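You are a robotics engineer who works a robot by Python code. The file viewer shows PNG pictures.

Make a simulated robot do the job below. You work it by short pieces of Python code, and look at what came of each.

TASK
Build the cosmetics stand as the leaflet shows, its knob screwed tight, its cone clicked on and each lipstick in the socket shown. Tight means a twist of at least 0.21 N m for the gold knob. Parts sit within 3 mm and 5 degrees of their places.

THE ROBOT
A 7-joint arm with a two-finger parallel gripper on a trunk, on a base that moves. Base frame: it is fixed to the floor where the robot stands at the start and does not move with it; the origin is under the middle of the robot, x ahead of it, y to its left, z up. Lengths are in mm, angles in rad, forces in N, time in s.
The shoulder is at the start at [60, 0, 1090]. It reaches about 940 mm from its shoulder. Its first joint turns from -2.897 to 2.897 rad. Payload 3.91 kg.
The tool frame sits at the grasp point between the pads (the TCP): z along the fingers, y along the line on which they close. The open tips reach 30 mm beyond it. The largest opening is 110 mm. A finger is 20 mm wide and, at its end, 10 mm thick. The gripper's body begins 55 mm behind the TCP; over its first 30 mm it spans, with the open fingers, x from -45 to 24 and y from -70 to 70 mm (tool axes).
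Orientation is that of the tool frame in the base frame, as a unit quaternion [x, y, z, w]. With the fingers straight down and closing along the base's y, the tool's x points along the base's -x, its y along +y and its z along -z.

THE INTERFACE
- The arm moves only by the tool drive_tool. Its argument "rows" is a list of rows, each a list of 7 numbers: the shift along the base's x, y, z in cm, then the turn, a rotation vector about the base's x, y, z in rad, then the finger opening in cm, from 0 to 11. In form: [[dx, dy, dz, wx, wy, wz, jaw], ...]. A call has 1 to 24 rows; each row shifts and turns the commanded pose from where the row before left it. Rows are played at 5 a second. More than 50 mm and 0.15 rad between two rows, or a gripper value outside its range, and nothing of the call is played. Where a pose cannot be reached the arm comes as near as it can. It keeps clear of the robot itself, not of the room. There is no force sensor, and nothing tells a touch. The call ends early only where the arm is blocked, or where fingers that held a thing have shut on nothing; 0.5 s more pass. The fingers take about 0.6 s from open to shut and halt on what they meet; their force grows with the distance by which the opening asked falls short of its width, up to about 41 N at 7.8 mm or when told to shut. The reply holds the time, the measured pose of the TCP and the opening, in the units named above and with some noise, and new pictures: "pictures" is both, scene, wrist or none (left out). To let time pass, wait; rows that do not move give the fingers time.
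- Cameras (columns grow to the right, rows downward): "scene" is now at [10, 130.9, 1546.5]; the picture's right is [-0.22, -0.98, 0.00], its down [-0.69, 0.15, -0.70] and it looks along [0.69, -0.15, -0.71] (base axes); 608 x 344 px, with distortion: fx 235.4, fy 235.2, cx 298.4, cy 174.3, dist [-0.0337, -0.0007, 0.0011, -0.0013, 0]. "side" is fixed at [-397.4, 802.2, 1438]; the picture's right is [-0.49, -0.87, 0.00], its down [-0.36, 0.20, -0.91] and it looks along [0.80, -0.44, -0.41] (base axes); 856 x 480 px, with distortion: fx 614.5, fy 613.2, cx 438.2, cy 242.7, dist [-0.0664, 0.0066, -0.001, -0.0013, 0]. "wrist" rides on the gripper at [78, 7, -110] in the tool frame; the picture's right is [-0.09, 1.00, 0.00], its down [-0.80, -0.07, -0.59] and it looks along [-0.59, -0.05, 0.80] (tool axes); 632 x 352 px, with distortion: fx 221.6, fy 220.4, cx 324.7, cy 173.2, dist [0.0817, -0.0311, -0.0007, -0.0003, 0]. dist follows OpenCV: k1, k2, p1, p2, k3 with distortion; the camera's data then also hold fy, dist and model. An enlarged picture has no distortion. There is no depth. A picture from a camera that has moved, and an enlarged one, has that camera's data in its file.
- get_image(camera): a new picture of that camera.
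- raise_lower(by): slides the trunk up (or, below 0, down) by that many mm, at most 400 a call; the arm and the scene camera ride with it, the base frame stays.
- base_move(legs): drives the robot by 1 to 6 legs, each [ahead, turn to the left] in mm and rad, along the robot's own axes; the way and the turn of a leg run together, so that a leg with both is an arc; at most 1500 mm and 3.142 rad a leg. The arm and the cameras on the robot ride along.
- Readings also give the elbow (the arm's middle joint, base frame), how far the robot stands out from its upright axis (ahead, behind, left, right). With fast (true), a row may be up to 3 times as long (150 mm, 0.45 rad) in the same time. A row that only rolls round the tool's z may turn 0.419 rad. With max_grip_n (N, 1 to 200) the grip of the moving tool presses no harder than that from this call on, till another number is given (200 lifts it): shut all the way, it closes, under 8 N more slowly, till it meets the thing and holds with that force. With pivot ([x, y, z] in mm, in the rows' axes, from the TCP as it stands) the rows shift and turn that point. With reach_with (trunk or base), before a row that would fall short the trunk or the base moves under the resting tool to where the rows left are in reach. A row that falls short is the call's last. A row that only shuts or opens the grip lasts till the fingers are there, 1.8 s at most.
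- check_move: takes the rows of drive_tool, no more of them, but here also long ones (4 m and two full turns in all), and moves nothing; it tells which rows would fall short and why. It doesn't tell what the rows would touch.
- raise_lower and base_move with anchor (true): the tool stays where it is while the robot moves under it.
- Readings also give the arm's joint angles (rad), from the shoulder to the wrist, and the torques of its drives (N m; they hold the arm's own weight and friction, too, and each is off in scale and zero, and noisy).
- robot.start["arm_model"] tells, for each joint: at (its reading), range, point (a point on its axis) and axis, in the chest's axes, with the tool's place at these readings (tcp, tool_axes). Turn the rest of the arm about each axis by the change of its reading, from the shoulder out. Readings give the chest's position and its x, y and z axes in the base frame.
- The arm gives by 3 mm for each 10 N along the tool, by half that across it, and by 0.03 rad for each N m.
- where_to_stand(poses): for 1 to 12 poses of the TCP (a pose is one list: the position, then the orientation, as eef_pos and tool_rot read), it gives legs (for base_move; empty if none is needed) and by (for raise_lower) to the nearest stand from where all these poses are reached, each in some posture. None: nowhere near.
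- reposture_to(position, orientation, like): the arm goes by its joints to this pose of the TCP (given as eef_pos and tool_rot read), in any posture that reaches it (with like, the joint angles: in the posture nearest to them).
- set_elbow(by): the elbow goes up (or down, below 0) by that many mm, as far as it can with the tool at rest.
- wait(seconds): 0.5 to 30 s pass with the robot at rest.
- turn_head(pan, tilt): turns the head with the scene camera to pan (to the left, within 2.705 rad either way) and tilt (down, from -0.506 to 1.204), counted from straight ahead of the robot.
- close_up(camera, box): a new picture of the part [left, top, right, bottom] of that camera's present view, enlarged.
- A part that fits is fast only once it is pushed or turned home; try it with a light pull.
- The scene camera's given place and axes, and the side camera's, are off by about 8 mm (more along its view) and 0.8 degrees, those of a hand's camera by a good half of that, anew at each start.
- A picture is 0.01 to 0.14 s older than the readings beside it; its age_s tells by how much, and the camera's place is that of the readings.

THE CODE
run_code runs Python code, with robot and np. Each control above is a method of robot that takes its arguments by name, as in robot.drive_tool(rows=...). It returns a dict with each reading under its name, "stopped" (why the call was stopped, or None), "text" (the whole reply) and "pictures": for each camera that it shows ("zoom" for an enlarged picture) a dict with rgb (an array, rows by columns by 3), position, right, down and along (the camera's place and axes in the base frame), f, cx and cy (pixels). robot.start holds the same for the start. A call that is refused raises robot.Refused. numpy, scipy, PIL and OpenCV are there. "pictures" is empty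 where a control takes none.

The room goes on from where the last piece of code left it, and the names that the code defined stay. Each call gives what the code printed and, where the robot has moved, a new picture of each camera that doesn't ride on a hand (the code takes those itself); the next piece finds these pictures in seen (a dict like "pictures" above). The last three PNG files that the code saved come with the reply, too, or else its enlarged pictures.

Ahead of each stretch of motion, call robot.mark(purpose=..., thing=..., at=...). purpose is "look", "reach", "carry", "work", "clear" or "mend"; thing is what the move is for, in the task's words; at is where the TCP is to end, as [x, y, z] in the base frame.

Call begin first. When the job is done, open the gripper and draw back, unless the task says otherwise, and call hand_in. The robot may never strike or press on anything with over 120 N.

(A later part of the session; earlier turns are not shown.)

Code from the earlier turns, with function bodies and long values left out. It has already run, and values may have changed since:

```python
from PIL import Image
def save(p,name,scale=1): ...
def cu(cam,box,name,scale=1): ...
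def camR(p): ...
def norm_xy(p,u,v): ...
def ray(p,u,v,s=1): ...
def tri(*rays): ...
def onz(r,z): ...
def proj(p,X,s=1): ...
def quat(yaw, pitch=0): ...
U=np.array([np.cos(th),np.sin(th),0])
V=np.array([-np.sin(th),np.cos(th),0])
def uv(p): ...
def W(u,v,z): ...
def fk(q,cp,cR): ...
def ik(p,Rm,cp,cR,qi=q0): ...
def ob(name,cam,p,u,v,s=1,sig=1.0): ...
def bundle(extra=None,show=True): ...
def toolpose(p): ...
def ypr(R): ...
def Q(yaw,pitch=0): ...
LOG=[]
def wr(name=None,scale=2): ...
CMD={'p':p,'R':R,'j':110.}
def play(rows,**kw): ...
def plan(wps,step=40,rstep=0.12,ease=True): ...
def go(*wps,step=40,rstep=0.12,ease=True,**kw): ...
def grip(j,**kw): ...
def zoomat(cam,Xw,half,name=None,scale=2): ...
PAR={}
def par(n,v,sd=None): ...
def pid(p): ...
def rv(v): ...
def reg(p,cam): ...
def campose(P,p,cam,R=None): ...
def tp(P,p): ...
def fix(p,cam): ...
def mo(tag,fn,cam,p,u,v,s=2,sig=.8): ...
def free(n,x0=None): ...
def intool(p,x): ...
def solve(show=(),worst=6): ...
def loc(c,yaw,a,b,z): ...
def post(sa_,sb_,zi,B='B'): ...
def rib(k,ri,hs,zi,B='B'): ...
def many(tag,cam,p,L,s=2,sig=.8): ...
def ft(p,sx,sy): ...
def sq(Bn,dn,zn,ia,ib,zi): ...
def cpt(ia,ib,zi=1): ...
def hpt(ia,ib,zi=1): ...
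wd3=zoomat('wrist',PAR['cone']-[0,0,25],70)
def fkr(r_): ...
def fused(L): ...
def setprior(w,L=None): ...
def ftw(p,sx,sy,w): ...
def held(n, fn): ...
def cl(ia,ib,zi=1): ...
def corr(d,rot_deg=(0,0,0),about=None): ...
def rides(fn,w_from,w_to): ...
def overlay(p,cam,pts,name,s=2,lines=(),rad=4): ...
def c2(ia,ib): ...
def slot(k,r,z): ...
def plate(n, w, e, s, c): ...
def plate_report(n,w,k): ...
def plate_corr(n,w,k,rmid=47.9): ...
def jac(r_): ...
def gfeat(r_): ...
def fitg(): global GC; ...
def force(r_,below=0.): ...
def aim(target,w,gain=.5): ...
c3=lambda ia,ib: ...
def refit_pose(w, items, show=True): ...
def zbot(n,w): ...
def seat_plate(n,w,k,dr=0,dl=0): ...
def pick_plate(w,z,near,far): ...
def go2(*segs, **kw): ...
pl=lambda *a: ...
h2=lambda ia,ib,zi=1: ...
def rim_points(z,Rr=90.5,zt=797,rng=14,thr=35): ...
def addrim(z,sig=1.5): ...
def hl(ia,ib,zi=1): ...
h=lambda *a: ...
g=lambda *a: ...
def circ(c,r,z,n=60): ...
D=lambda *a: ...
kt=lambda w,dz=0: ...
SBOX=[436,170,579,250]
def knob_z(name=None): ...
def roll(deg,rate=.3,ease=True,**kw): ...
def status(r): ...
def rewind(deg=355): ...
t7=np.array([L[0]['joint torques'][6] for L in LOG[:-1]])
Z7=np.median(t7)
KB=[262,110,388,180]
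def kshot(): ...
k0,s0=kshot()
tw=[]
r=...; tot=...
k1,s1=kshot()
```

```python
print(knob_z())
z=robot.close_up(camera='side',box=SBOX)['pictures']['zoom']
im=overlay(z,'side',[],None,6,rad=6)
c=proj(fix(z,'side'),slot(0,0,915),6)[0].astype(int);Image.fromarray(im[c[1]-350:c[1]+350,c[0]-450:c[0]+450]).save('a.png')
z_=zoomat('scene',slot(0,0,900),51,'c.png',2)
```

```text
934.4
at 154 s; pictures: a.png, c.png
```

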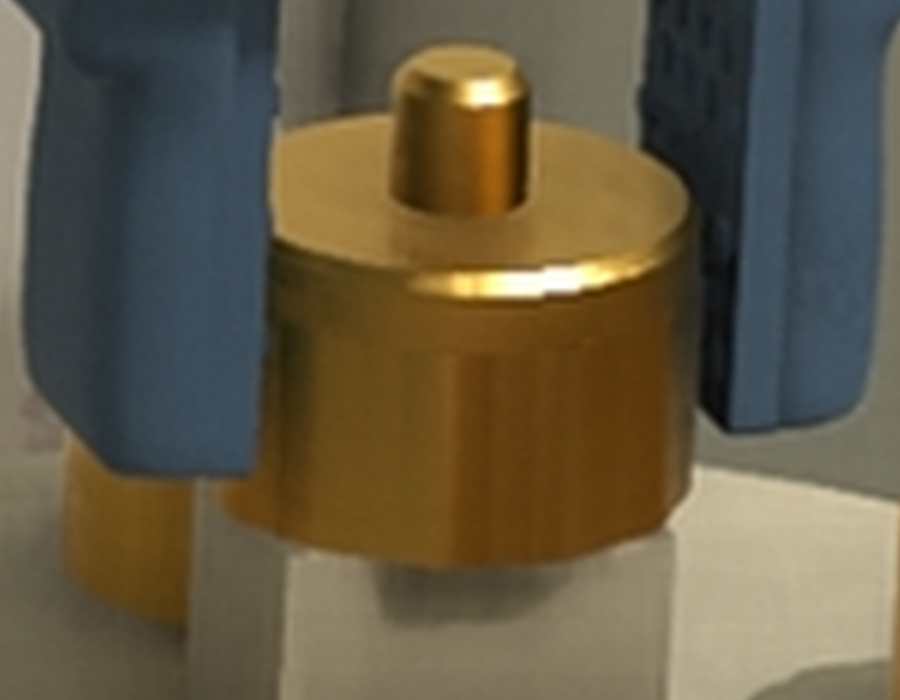

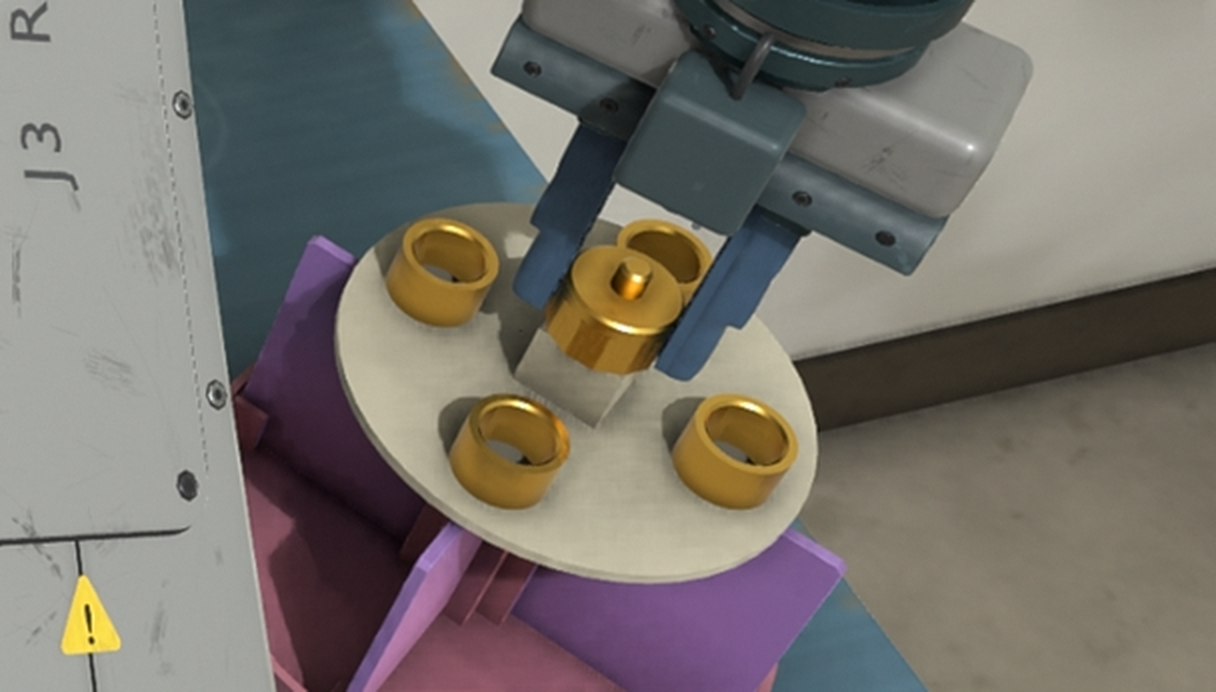

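```python
print([l for l in r['text'].split('\n') if 'allow' in l])
r=roll(-24,.14,ease=False);print('twist',r['joint torques'][6]-Z7)
k1,s1=kshot()
save({'rgb':np.vstack([k0,k1])},'a.png',1.2);save({'rgb':np.hstack([s0[:,250:650],s1[:,250:650]])},'b.png',1.2)
print([l for l in r['text'].split('\n') if 'allow' in l])
```

```text
["joints allow a turn about the tool's z of: [0.698, -6.283]"]
t 154.6 stop None | tcp [699.37   0.63 940.45] ypr [140.38  -0.13  -0.15] | err [-1.04 -0.66 -1.75] [ 0.03 -0.19  0.38] | eef-cam [ 0.63 -1.03  0.95] w 31.3
   q [-0.01  0.97 -1.2   1.92  1.07  1.08  2.8 ] tau [ -0.82 -15.41  -4.91  -3.79   0.13   0.25  -0.07] elbow [ 557.38 -113.8  1294.4 ] chest z 1090.1
twist 0.01999999999999999
["joints allow a turn about the tool's z of: [0.349, -6.283]"]
at 155 s; pictures: scene, side, a.png, b.png
```

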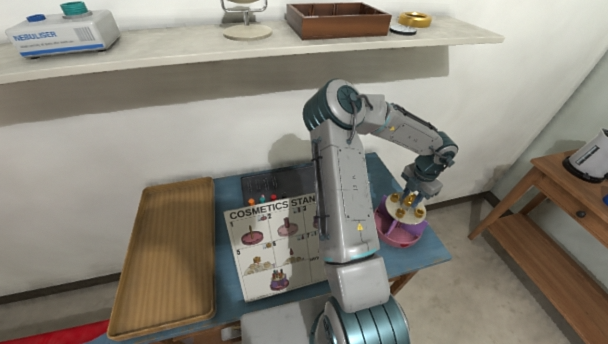

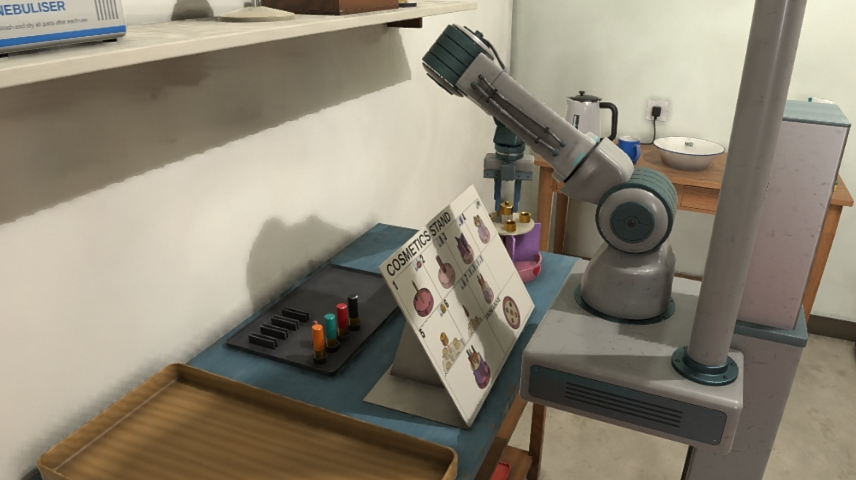

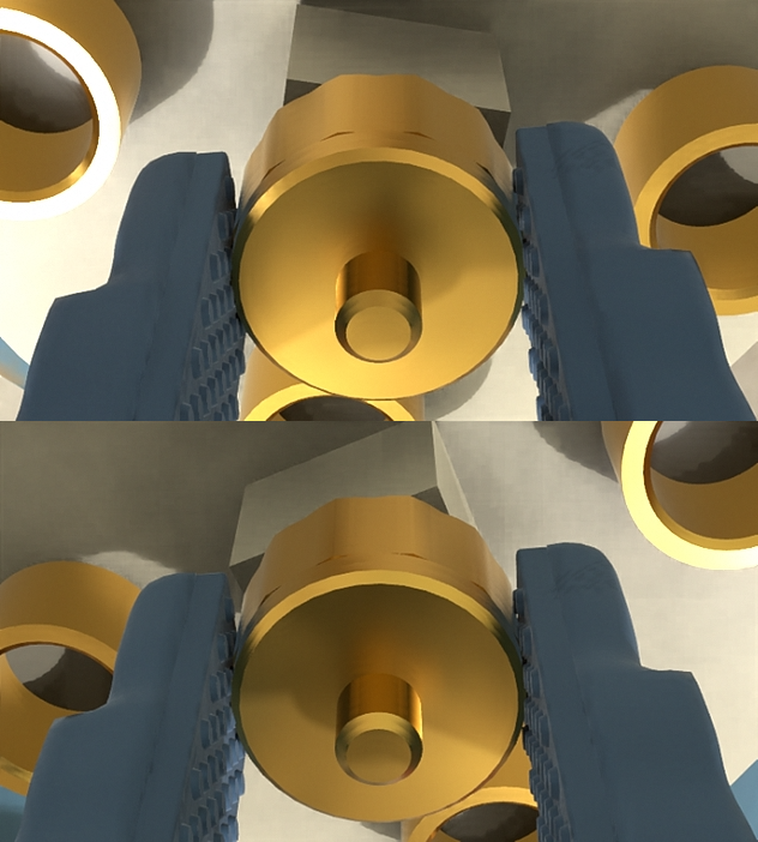

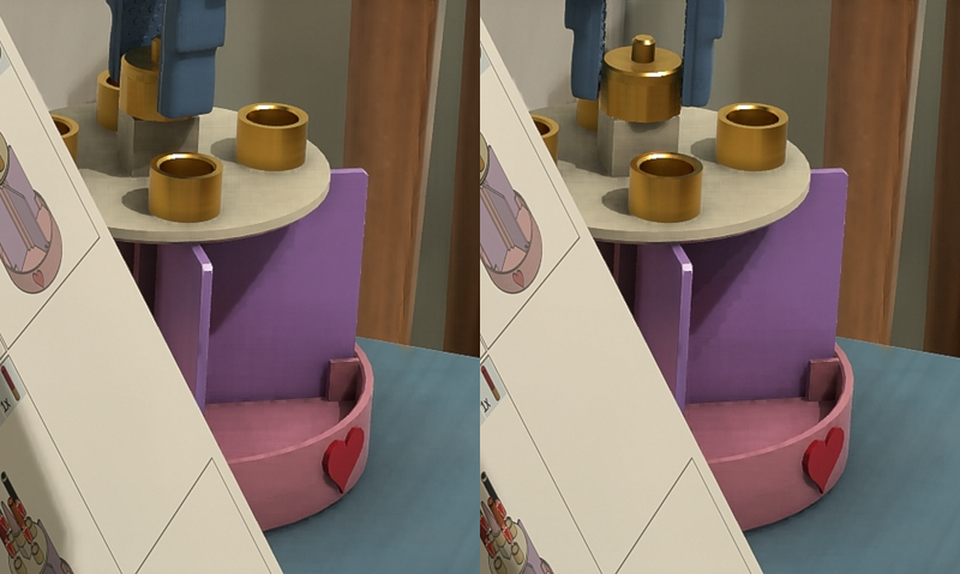

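```python
grip(42);r=roll(290,.41);r=grip(0,max_grip_n=16)
k0,s0=kshot();tot=0
while tot<100:
    r=roll(-20,.18,ease=False);tot+=20;tw=r['joint torques'][6]-Z7;print('twist',tot,round(tw,2))
    if tw>.15: break
k1,s1=kshot()
save({'rgb':np.vstack([k0,k1])},'a.png',1.2);save({'rgb':np.hstack([s0[:,250:650],s1[:,250:650]])},'b.png',1.2)
```

```text
t 155.1 stop None | tcp [701.11   1.59 940.11] ypr [139.87  -0.08  -0.08] | err [ 0.7   0.3  -2.09] [ 0.01 -0.11 -0.13] | eef-cam [-1.01 -1.79  1.19] w 41.8
   q [-0.01  0.97 -1.2   1.91  1.07  1.08  2.81] tau [  0.18 -15.29  -5.18  -3.65   0.04  -0.02   0.01] elbow [ 557.38 -113.8  1294.4 ] chest z 1090.1
t 158.3 stop None | tcp [699.56   0.71 940.19] ypr [70.24 -0.07  0.13] | err [-0.85 -0.58 -2.01] [-0.02  0.14  0.24] | eef-cam [ 1.54 -0.51  0.51] w 41.8
   q [ 0.74  0.56 -0.1   1.91  0.08  0.68 -1.49] tau [ -0.86 -15.51   0.14  -5.98  -0.08   0.01  -0.07] elbow [ 399.38 -238.47 1395.8 ] chest z 1089.8
t 159.3 stop None | tcp [701.06   1.49 941.01] ypr [70.3  -0.07  0.03] | err [ 0.65  0.2  -1.19] [-0.05  0.05  0.3 ] | eef-cam [-0.56 -0.19 -0.31] w 31.3
   q [ 0.74  0.55 -0.1   1.91  0.08  0.68 -1.49] tau [  0.28 -16.21  -0.17  -5.53   0.01   0.11  -0.06] elbow [ 399.38 -238.47 1395.8 ] chest z 1089.7
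t 160.1 stop None | tcp [699.57   0.05 940.37] ypr [50.34 -0.09  0.09] | err [-0.85 -1.24 -1.83] [-0.01  0.12  0.34] | eef-cam [0.93 1.15 0.23] w 31.6
   q [ 0.65  0.56 -0.22  1.91  0.18  0.69 -1.22] tau [  0.17 -15.94  -0.78  -5.26   0.11  -0.13   0.04] elbow [ 411.94 -225.46 1389.9 ] chest z 1089.7
twist 20 0.13
t 160.9 stop None | tcp [699.6    0.95 940.3 ] ypr [30.75 -0.08 -0.02] | err [-0.82 -0.34 -1.9 ] [-0.06  0.06  0.75] | eef-cam [0.7  0.25 0.3 ] w 30.7
   q [ 0.58  0.57 -0.3   1.91  0.25  0.7  -0.94] tau [  0.12 -15.88  -1.4   -5.38   0.25  -0.08   0.16] elbow [ 420.71 -218.64 1392.5 ] chest z 1089.7
twist 40 0.25
at 161 s; pictures: scene, side, a.png, b.png
```

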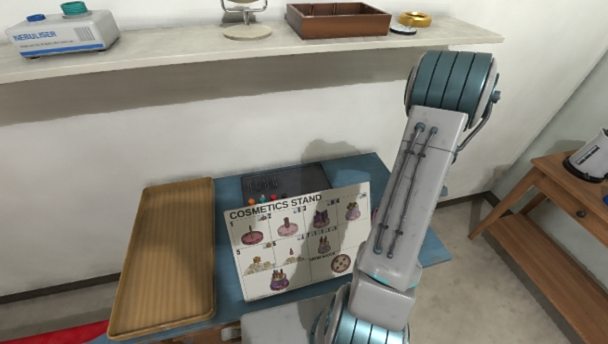

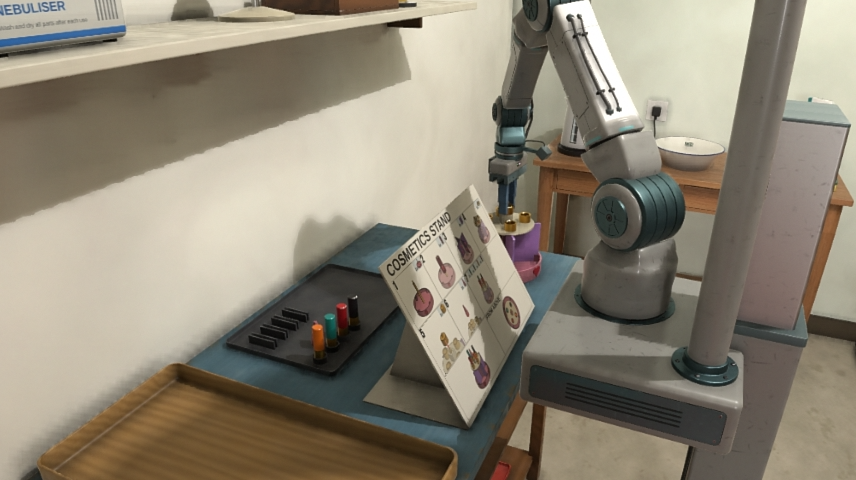

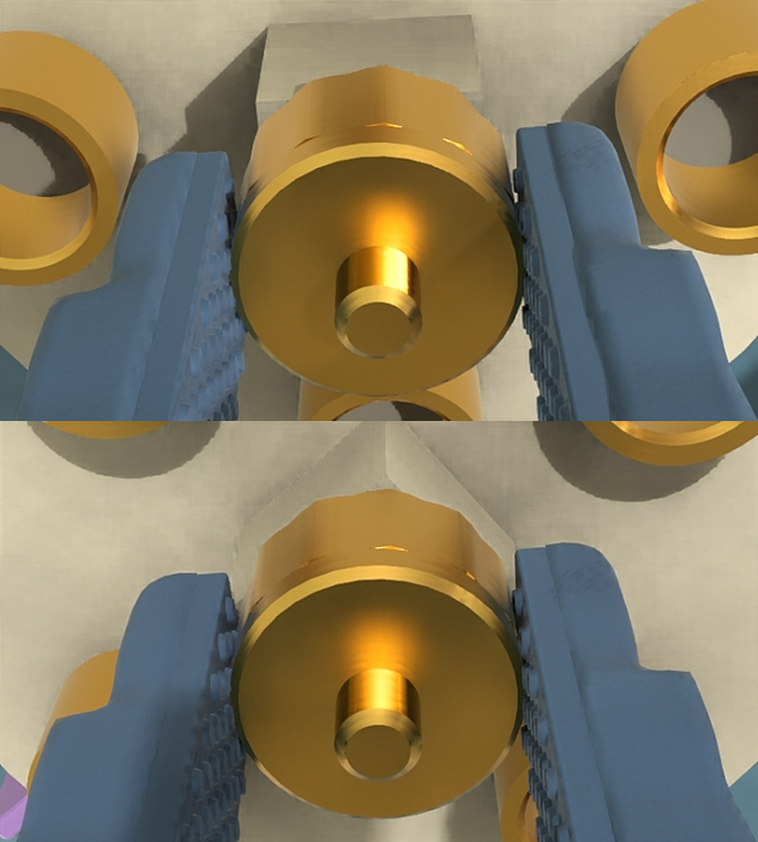

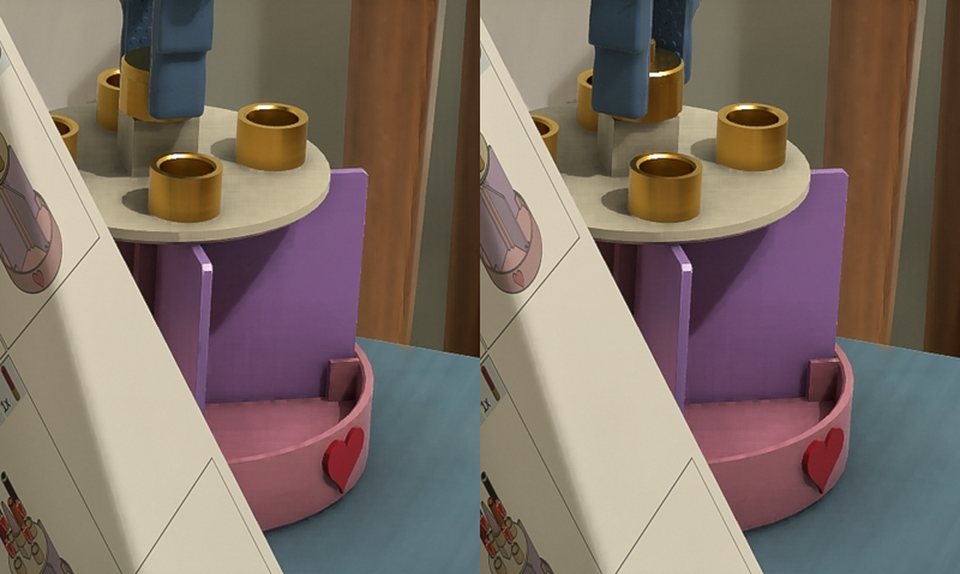

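```python
r=roll(-16,.1,ease=False);tw=[r['joint torques'][6]-Z7]
r=robot.wait(seconds=.5);tw.append(r['joint torques'][6]-Z7);print(tw)
k2,s2=kshot()
save({'rgb':np.vstack([k1,k2])},'a.png',1.2);save({'rgb':np.hstack([s0[:,250:650],s2[:,250:650]])},'b.png',1.2)
sCn=zoomat('side',PAR['cone']-[0,0,10],72,'c.png',1.5)
```

```text
t 161.9 stop None | tcp [700.77   1.24 940.9 ] ypr [14.62  0.07 -0.02] | err [ 0.36 -0.05 -1.3 ] [-0.   -0.07  0.62] | eef-cam [ 0.13  0.06 -0.3 ] w 31.5
   q [ 0.53  0.58 -0.36  1.91  0.3   0.7  -0.71] tau [  0.33 -15.4   -1.39  -4.98   0.27   0.11   0.15] elbow [ 424.98 -213.61 1391.  ] chest z 1089.7
[np.float64(0.24), np.float64(0.049999999999999996)]
at 162 s; pictures: scene, side, a.png, b.png, c.png
```

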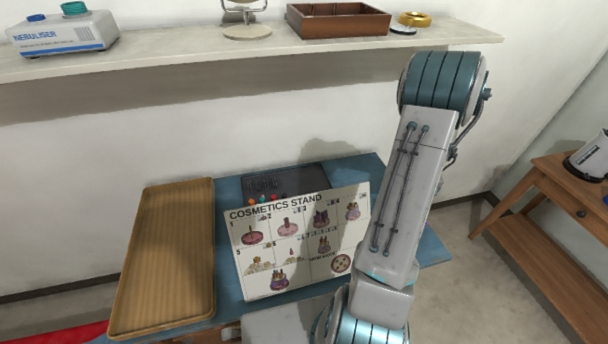

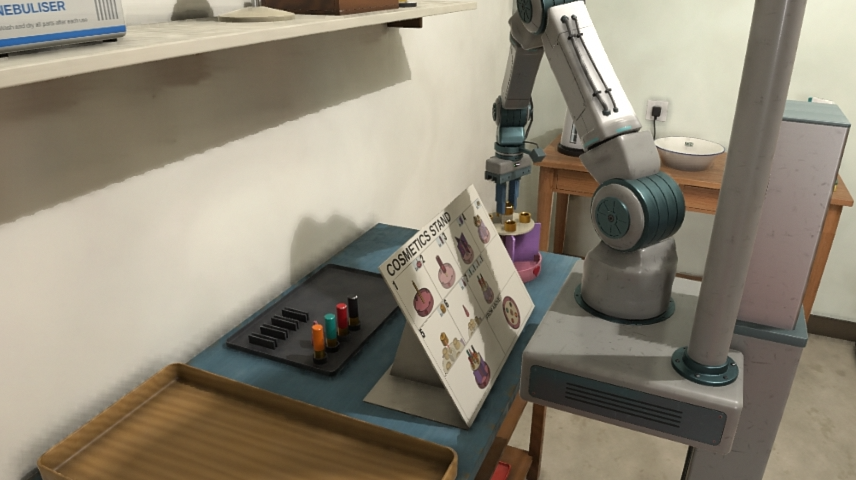

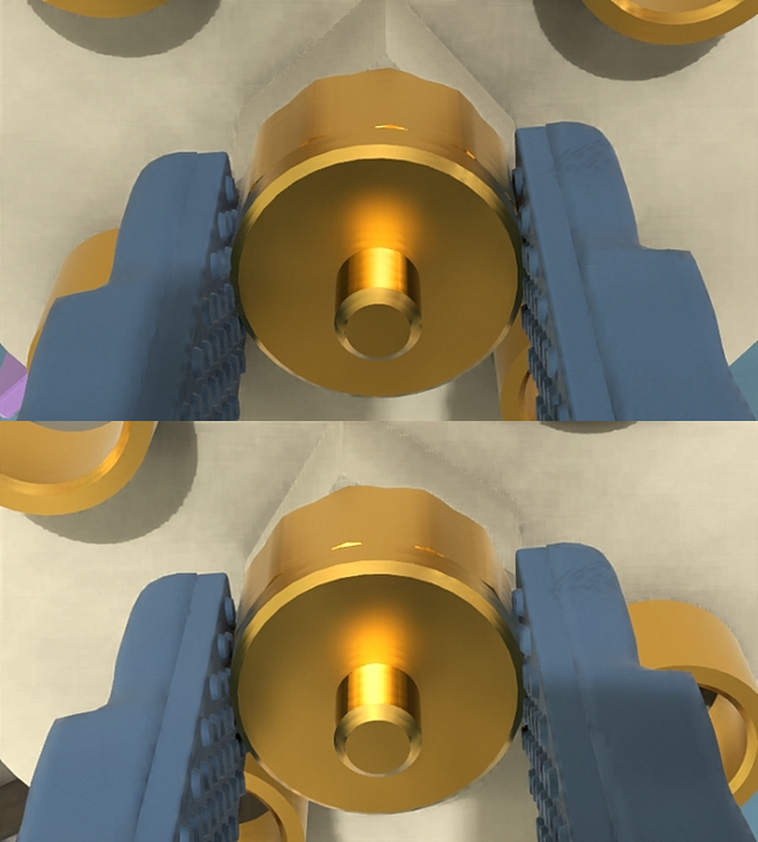

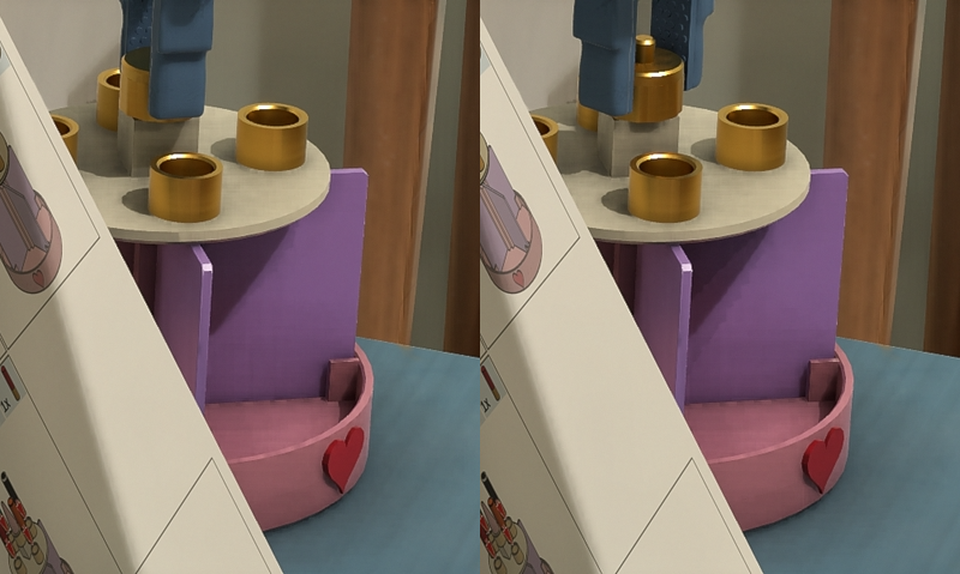

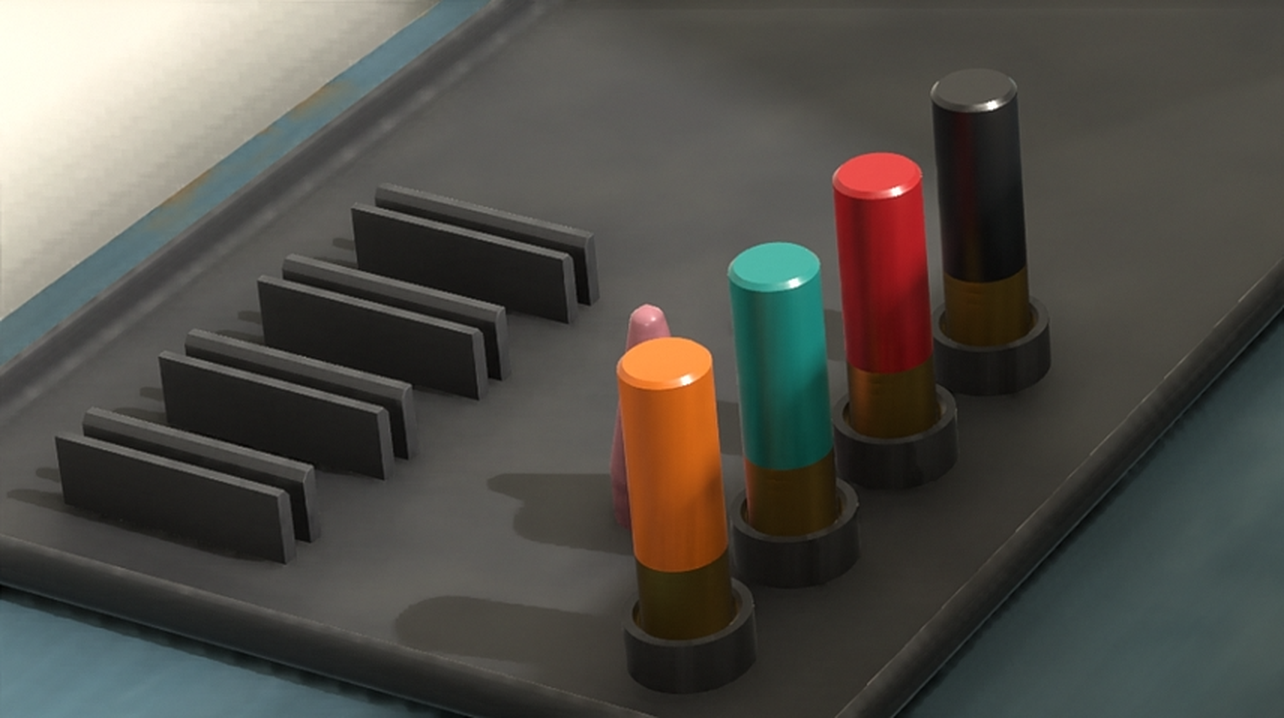

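```python
r=grip(0,max_grip_n=23)
k2,s2=kshot()
r=roll(-12,.11,ease=False);print('twist',r['joint torques'][6]-Z7)
k3,s3=kshot()
save({'rgb':np.vstack([k2,k3])},'a.png',1.2);save({'rgb':np.hstack([s0[:,250:650],s3[:,250:650]])},'b.png',1.2)
save(wd3,'c.png',2)
```

```text
t 162.8 stop None | tcp [699.09   0.9  942.08] ypr [14.5   0.13  0.03] | err [-1.33 -0.4  -0.12] [ 0.06 -0.12  0.5 ] | eef-cam [ 1.81  0.4  -1.48] w 30.9
   q [ 0.53  0.58 -0.36  1.91  0.3   0.7  -0.7 ] tau [ -0.21 -15.47  -1.13  -5.69   0.03   0.25   0.23] elbow [ 424.98 -213.61 1391.  ] chest z 1089.7
t 163.8 stop None | tcp [701.21   1.39 940.22] ypr [ 2.65  0.08 -0.11] | err [ 0.8   0.1  -1.98] [-0.11 -0.08  0.65] | eef-cam [-0.21 -1.39  0.48] w 31.0
   q [ 0.49  0.59 -0.41  1.91  0.35  0.71 -0.53] tau [  0.55 -15.05  -1.53  -5.52   0.2    0.28   0.2 ] elbow [ 435.66 -207.93 1386.5 ] chest z 1089.7
twist 0.29000000000000004
at 164 s; pictures: scene, side, a.png, b.png, c.png
```

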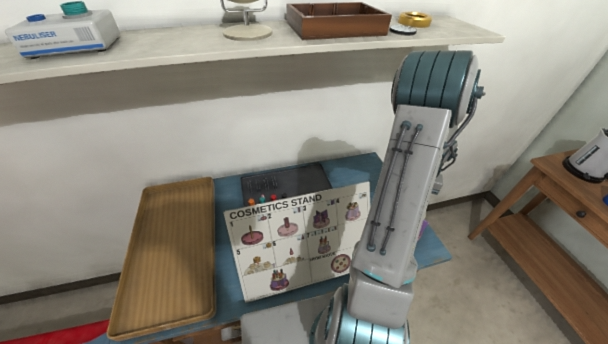

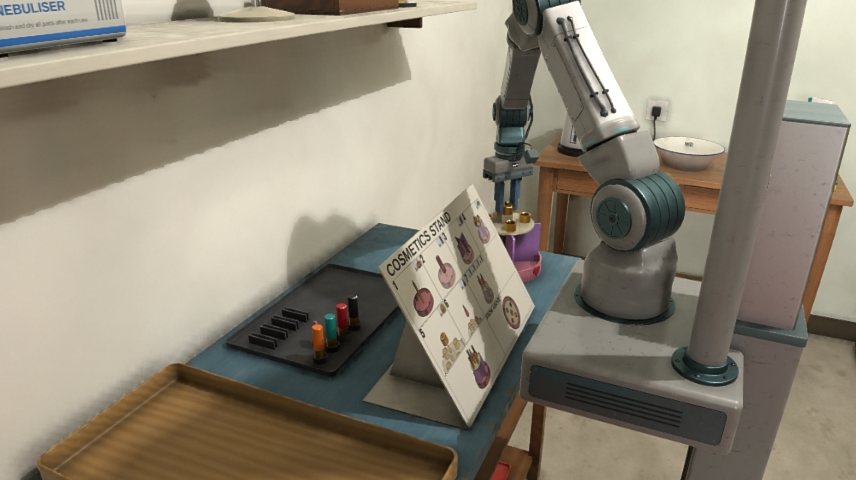

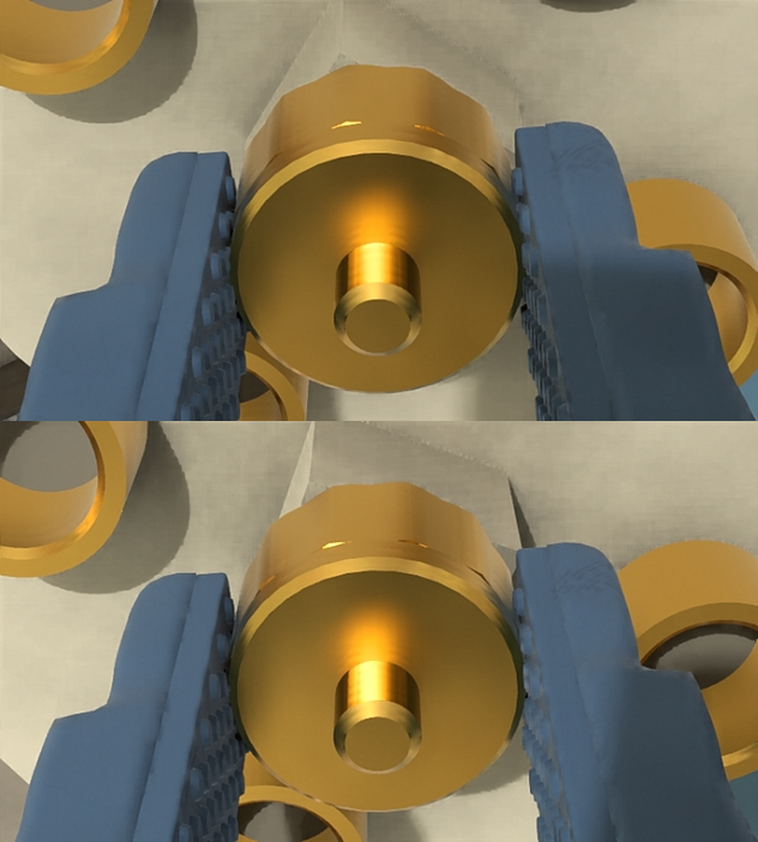

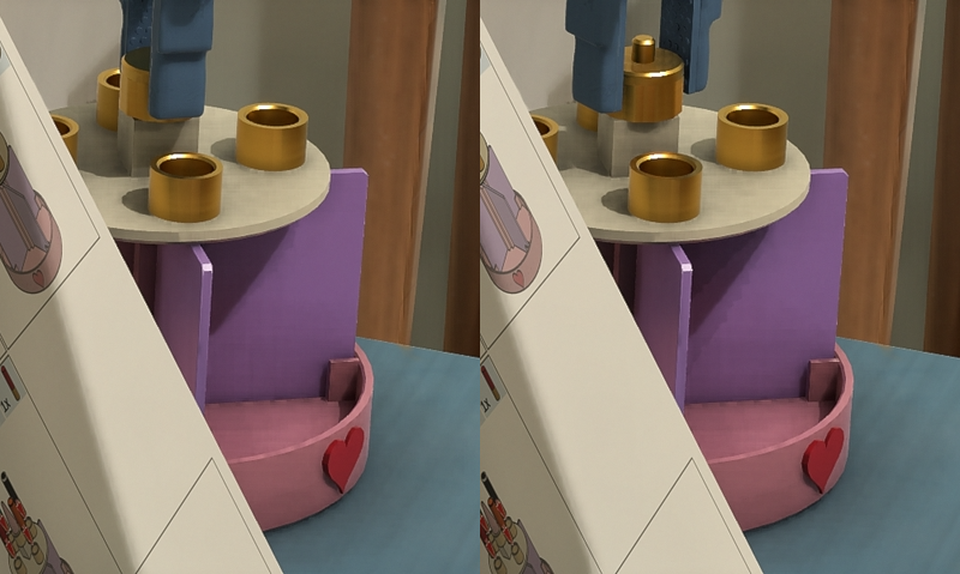

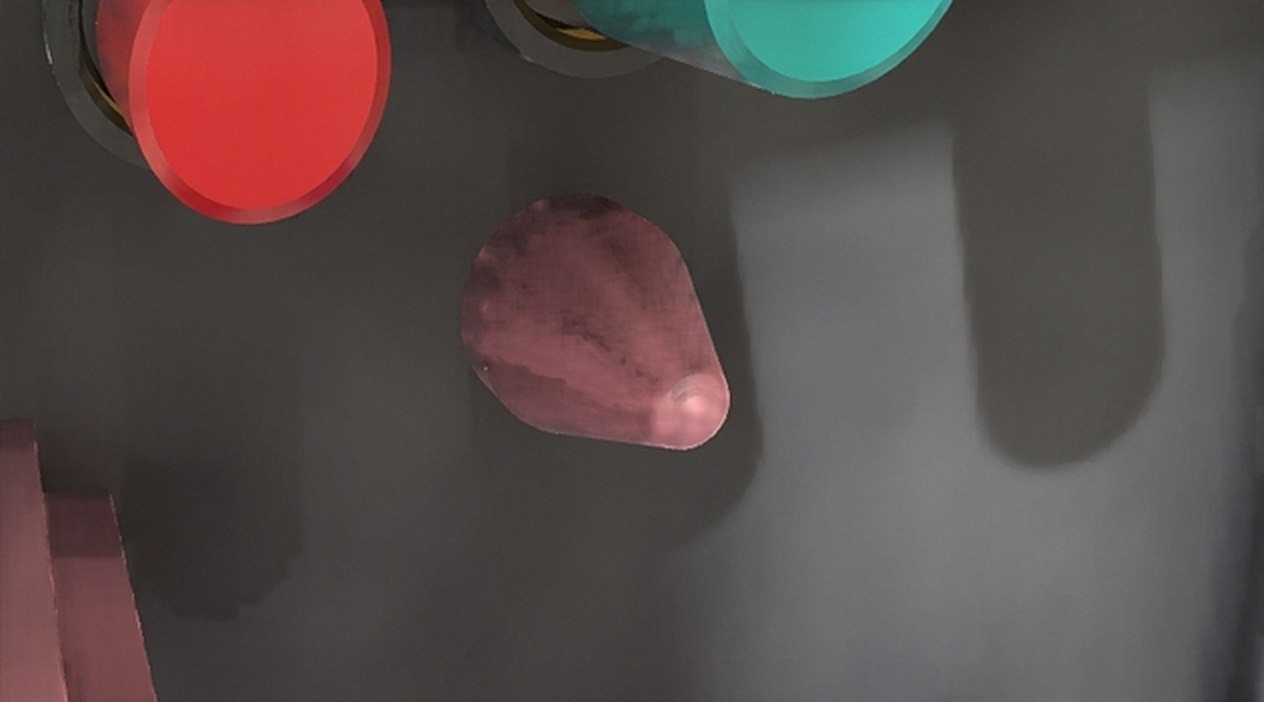

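```python
robot.mark(purpose='clear',thing='gold knob',at=[700,1,975])
r=grip(42)
p=CMD['p'].copy()
r=go((p+[0,0,34],None),step=20)
print('knob tip',knob_z())
wL=wr();setprior(wL);wL1=zoomat('wrist',slot(0,0,905),110)
CN=PAR['cone']-4*V;print(uv(CN))
robot.mark(purpose='reach',thing='cone',at=[float(CN[0]),float(CN[1]),798])
r=go((W(600,-412,990),Q(8),40),(W(735,-290,980),Q(24),38),(W(795,-60,905),Q(37.7),36))
wM=wr('a.png');setprior(wM)
wM1=zoomat('wrist',CN-[0,0,25],60);overlay(wM1,'wrist',[CN],'b.png',lines=[circ(CN,11,765),circ(CN,11,777)])
wM2=zoomat('wrist',W(750,10,835),130);overlay(wM2,'wrist',[PAR[n]-4*V for n in('black','red','teal','orange')],'c.png');
```

```text
t 164.4 stop None | tcp [699.38   1.26 941.41] ypr [2.12 0.09 0.09] | err [-1.03 -0.03 -0.79] [ 0.09 -0.09  0.12] | eef-cam [ 1.32 -0.76 -1.01] w 42.3
   q [ 0.49  0.59 -0.41  1.91  0.35  0.71 -0.52] tau [  0.24 -15.46  -1.49  -5.78   0.04  -0.03  -0.11] elbow [ 435.66 -207.93 1386.5 ] chest z 1089.7
t 165.2 stop None | tcp [697.93   0.03 973.82] ypr [2.11 0.16 0.03] | err [-2.49 -1.26 -2.38] [ 0.03 -0.16  0.11] | eef-cam [ 1.47 -0.13 -0.12] w 42.3
   q [ 0.47  0.53 -0.44  1.9   0.31  0.78 -0.5 ] tau [  0.01 -15.61  -1.    -6.2   -0.09   0.12  -0.1 ] elbow [ 422.51 -191.54 1401.9 ] chest z 1089.7
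knob tip 934.3
[787.03  28.1  815.26]
t 168.7 stop None | tcp [659.36 448.97 903.58] ypr [37.77 -0.39 -0.06] | err [ 0.62 -0.12 -1.42] [-0.28  0.27  0.07] | eef-cam [-0.76 -1.07  0.42] w 35.9
   q [-0.21  0.78 -0.21  1.62  0.21  0.78 -0.13] tau [  0.32 -19.26  -0.11  -6.04   0.06   0.06  -0.13] elbow [ 526.45  -29.61 1335.9 ] chest z 1089.7
at 169 s; pictures: scene, side, a.png, b.png, c.png
```

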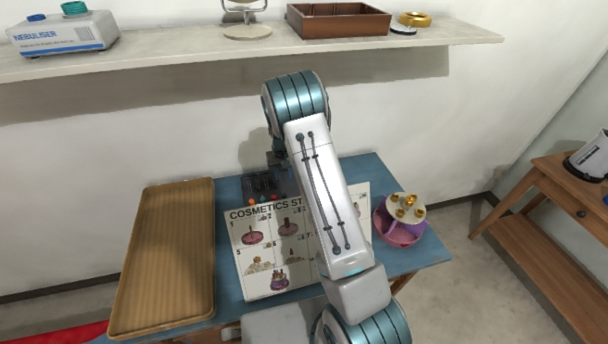

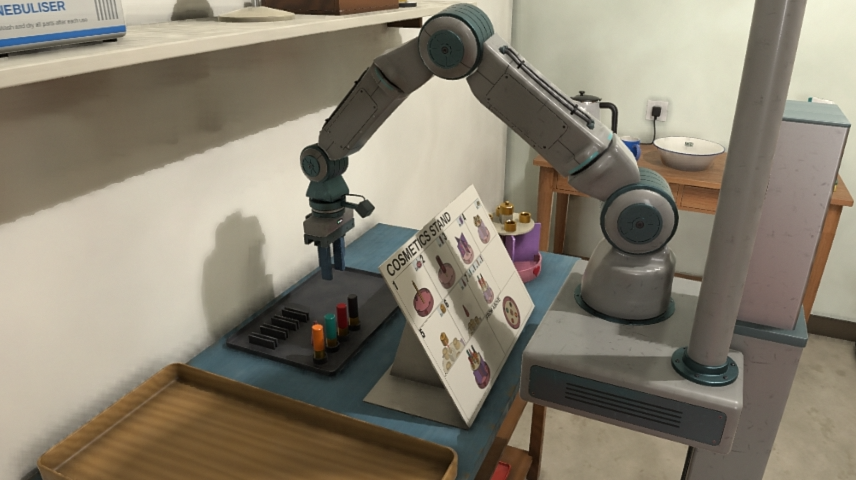

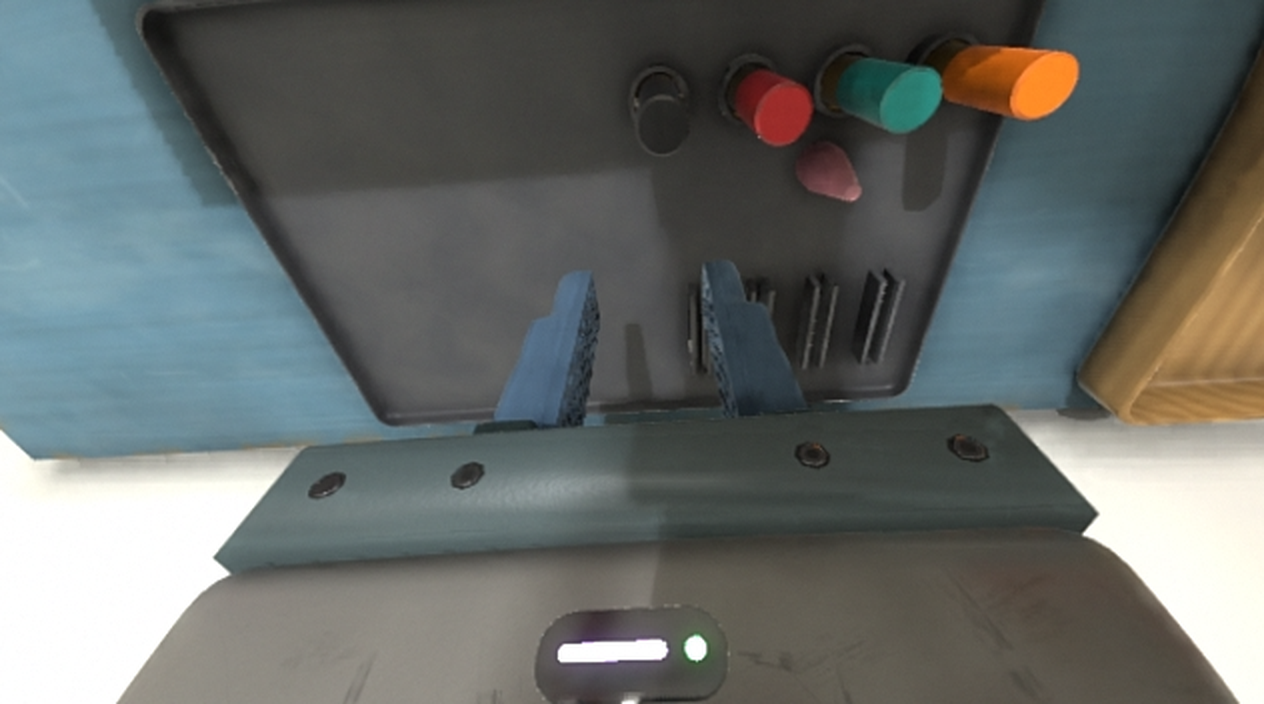

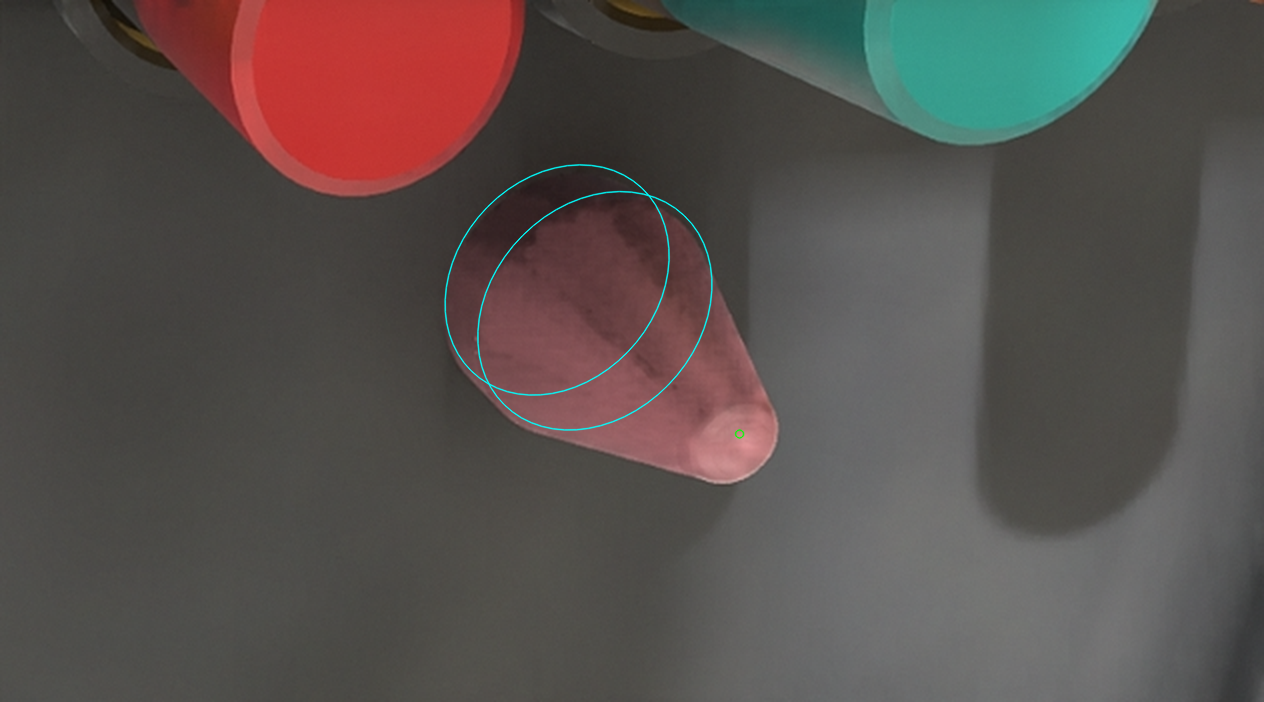

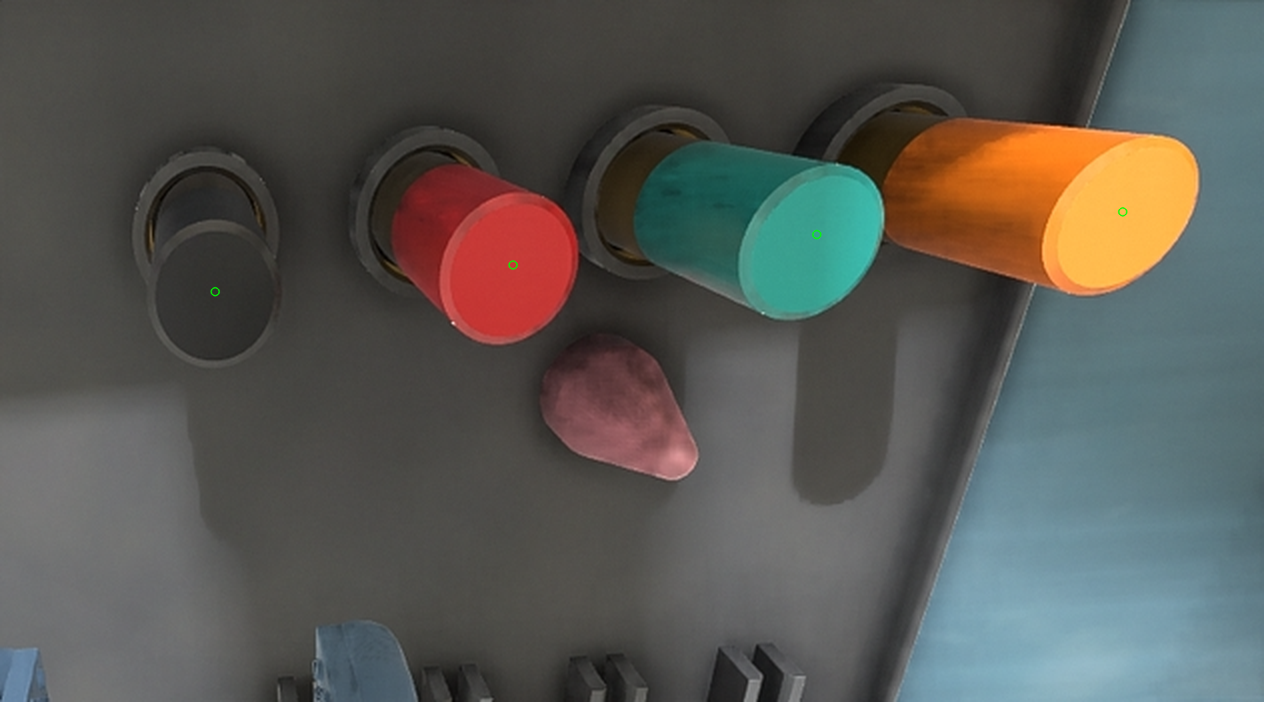

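```python
for n,a,b in [('black',(214,298),(974,87)),('red',(510,273),(877,171)),('teal',(813,244),(774,262)),('orange',(1123,215),(665,358))]:
    f=free('L'+n,PAR[n]-4*V);mo(n,f,'wrist',wM2,*a,2,1.2);mo(n,f,'side',sCn,*b,1.5,1)
f=free('Lcone',CN);mo('cone',f,'wrist',wM1,738,445,2,2);mo('cone',f,'side',sCn,646,307,1.5,1)
solve(('L',),3);CN=PAR['Lcone'];print(uv(CN))
r=go((CN+[0,0,55]-6*V+2*U,Q(37.7,.1),34),(np.r_[CN[:2],835],None),(np.r_[CN[:2],799.5],None),step=24)
wN=wr('a.png');setprior(wN);t,R=tp(PAR,wN);print(force(r,30),t,R.T@(CN-t))
wN1=zoomat('wrist',t-[0,0,8],70);overlay(wN1,'wrist',[CN,t+R@[0,0,t[2]-CN[2]]],'b.png',lines=[circ(CN,11,765)])
sN=zoomat('side',CN-[0,0,10],72,'c.png',1.5)
```

```text
Lblack [617.92 427.16 837.84] sd [0.62 0.41 0.79]
Lred [592.36 460.53 838.3 ] sd [0.56 0.42 0.75]
Lteal [566.66 493.78 838.3 ] sd [0.54 0.44 0.72]
Lorange [541.12 526.92 838.35] sd [0.55 0.47 0.71]
Lcone [598.22 513.17 815.9 ] sd [0.58 0.43 0.75]
rms 0.9253587327286574 [('sy_2', 'side', 5.2), ('wfR_0', 'wrist', 3.2), ('wfR_2', 'wrist', 2.7)]
[787.68  27.84 815.9 ]
t 170.8 stop None | tcp [597.6  514.54 798.38] ypr [37.8   0.11 -0.23] | err [-0.61  1.37 -1.12] [-0.17 -0.15  0.1 ] | eef-cam [ 0.4  -1.64 -0.88] w 33.5
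   q [-0.34  0.98 -0.16  1.59  0.24  0.59  0.02] tau [ -0.19 -20.96  -0.32  -4.28  -0.01  -0.05  -0.1 ] elbow [ 561.11   19.75 1271.1 ] chest z 1089.7
[0.1  0.32 1.03] [597.39 513.71 797.57] [ -0.33  -1.   -18.33]
at 171 s; pictures: scene, side, a.png, b.png, c.png
```

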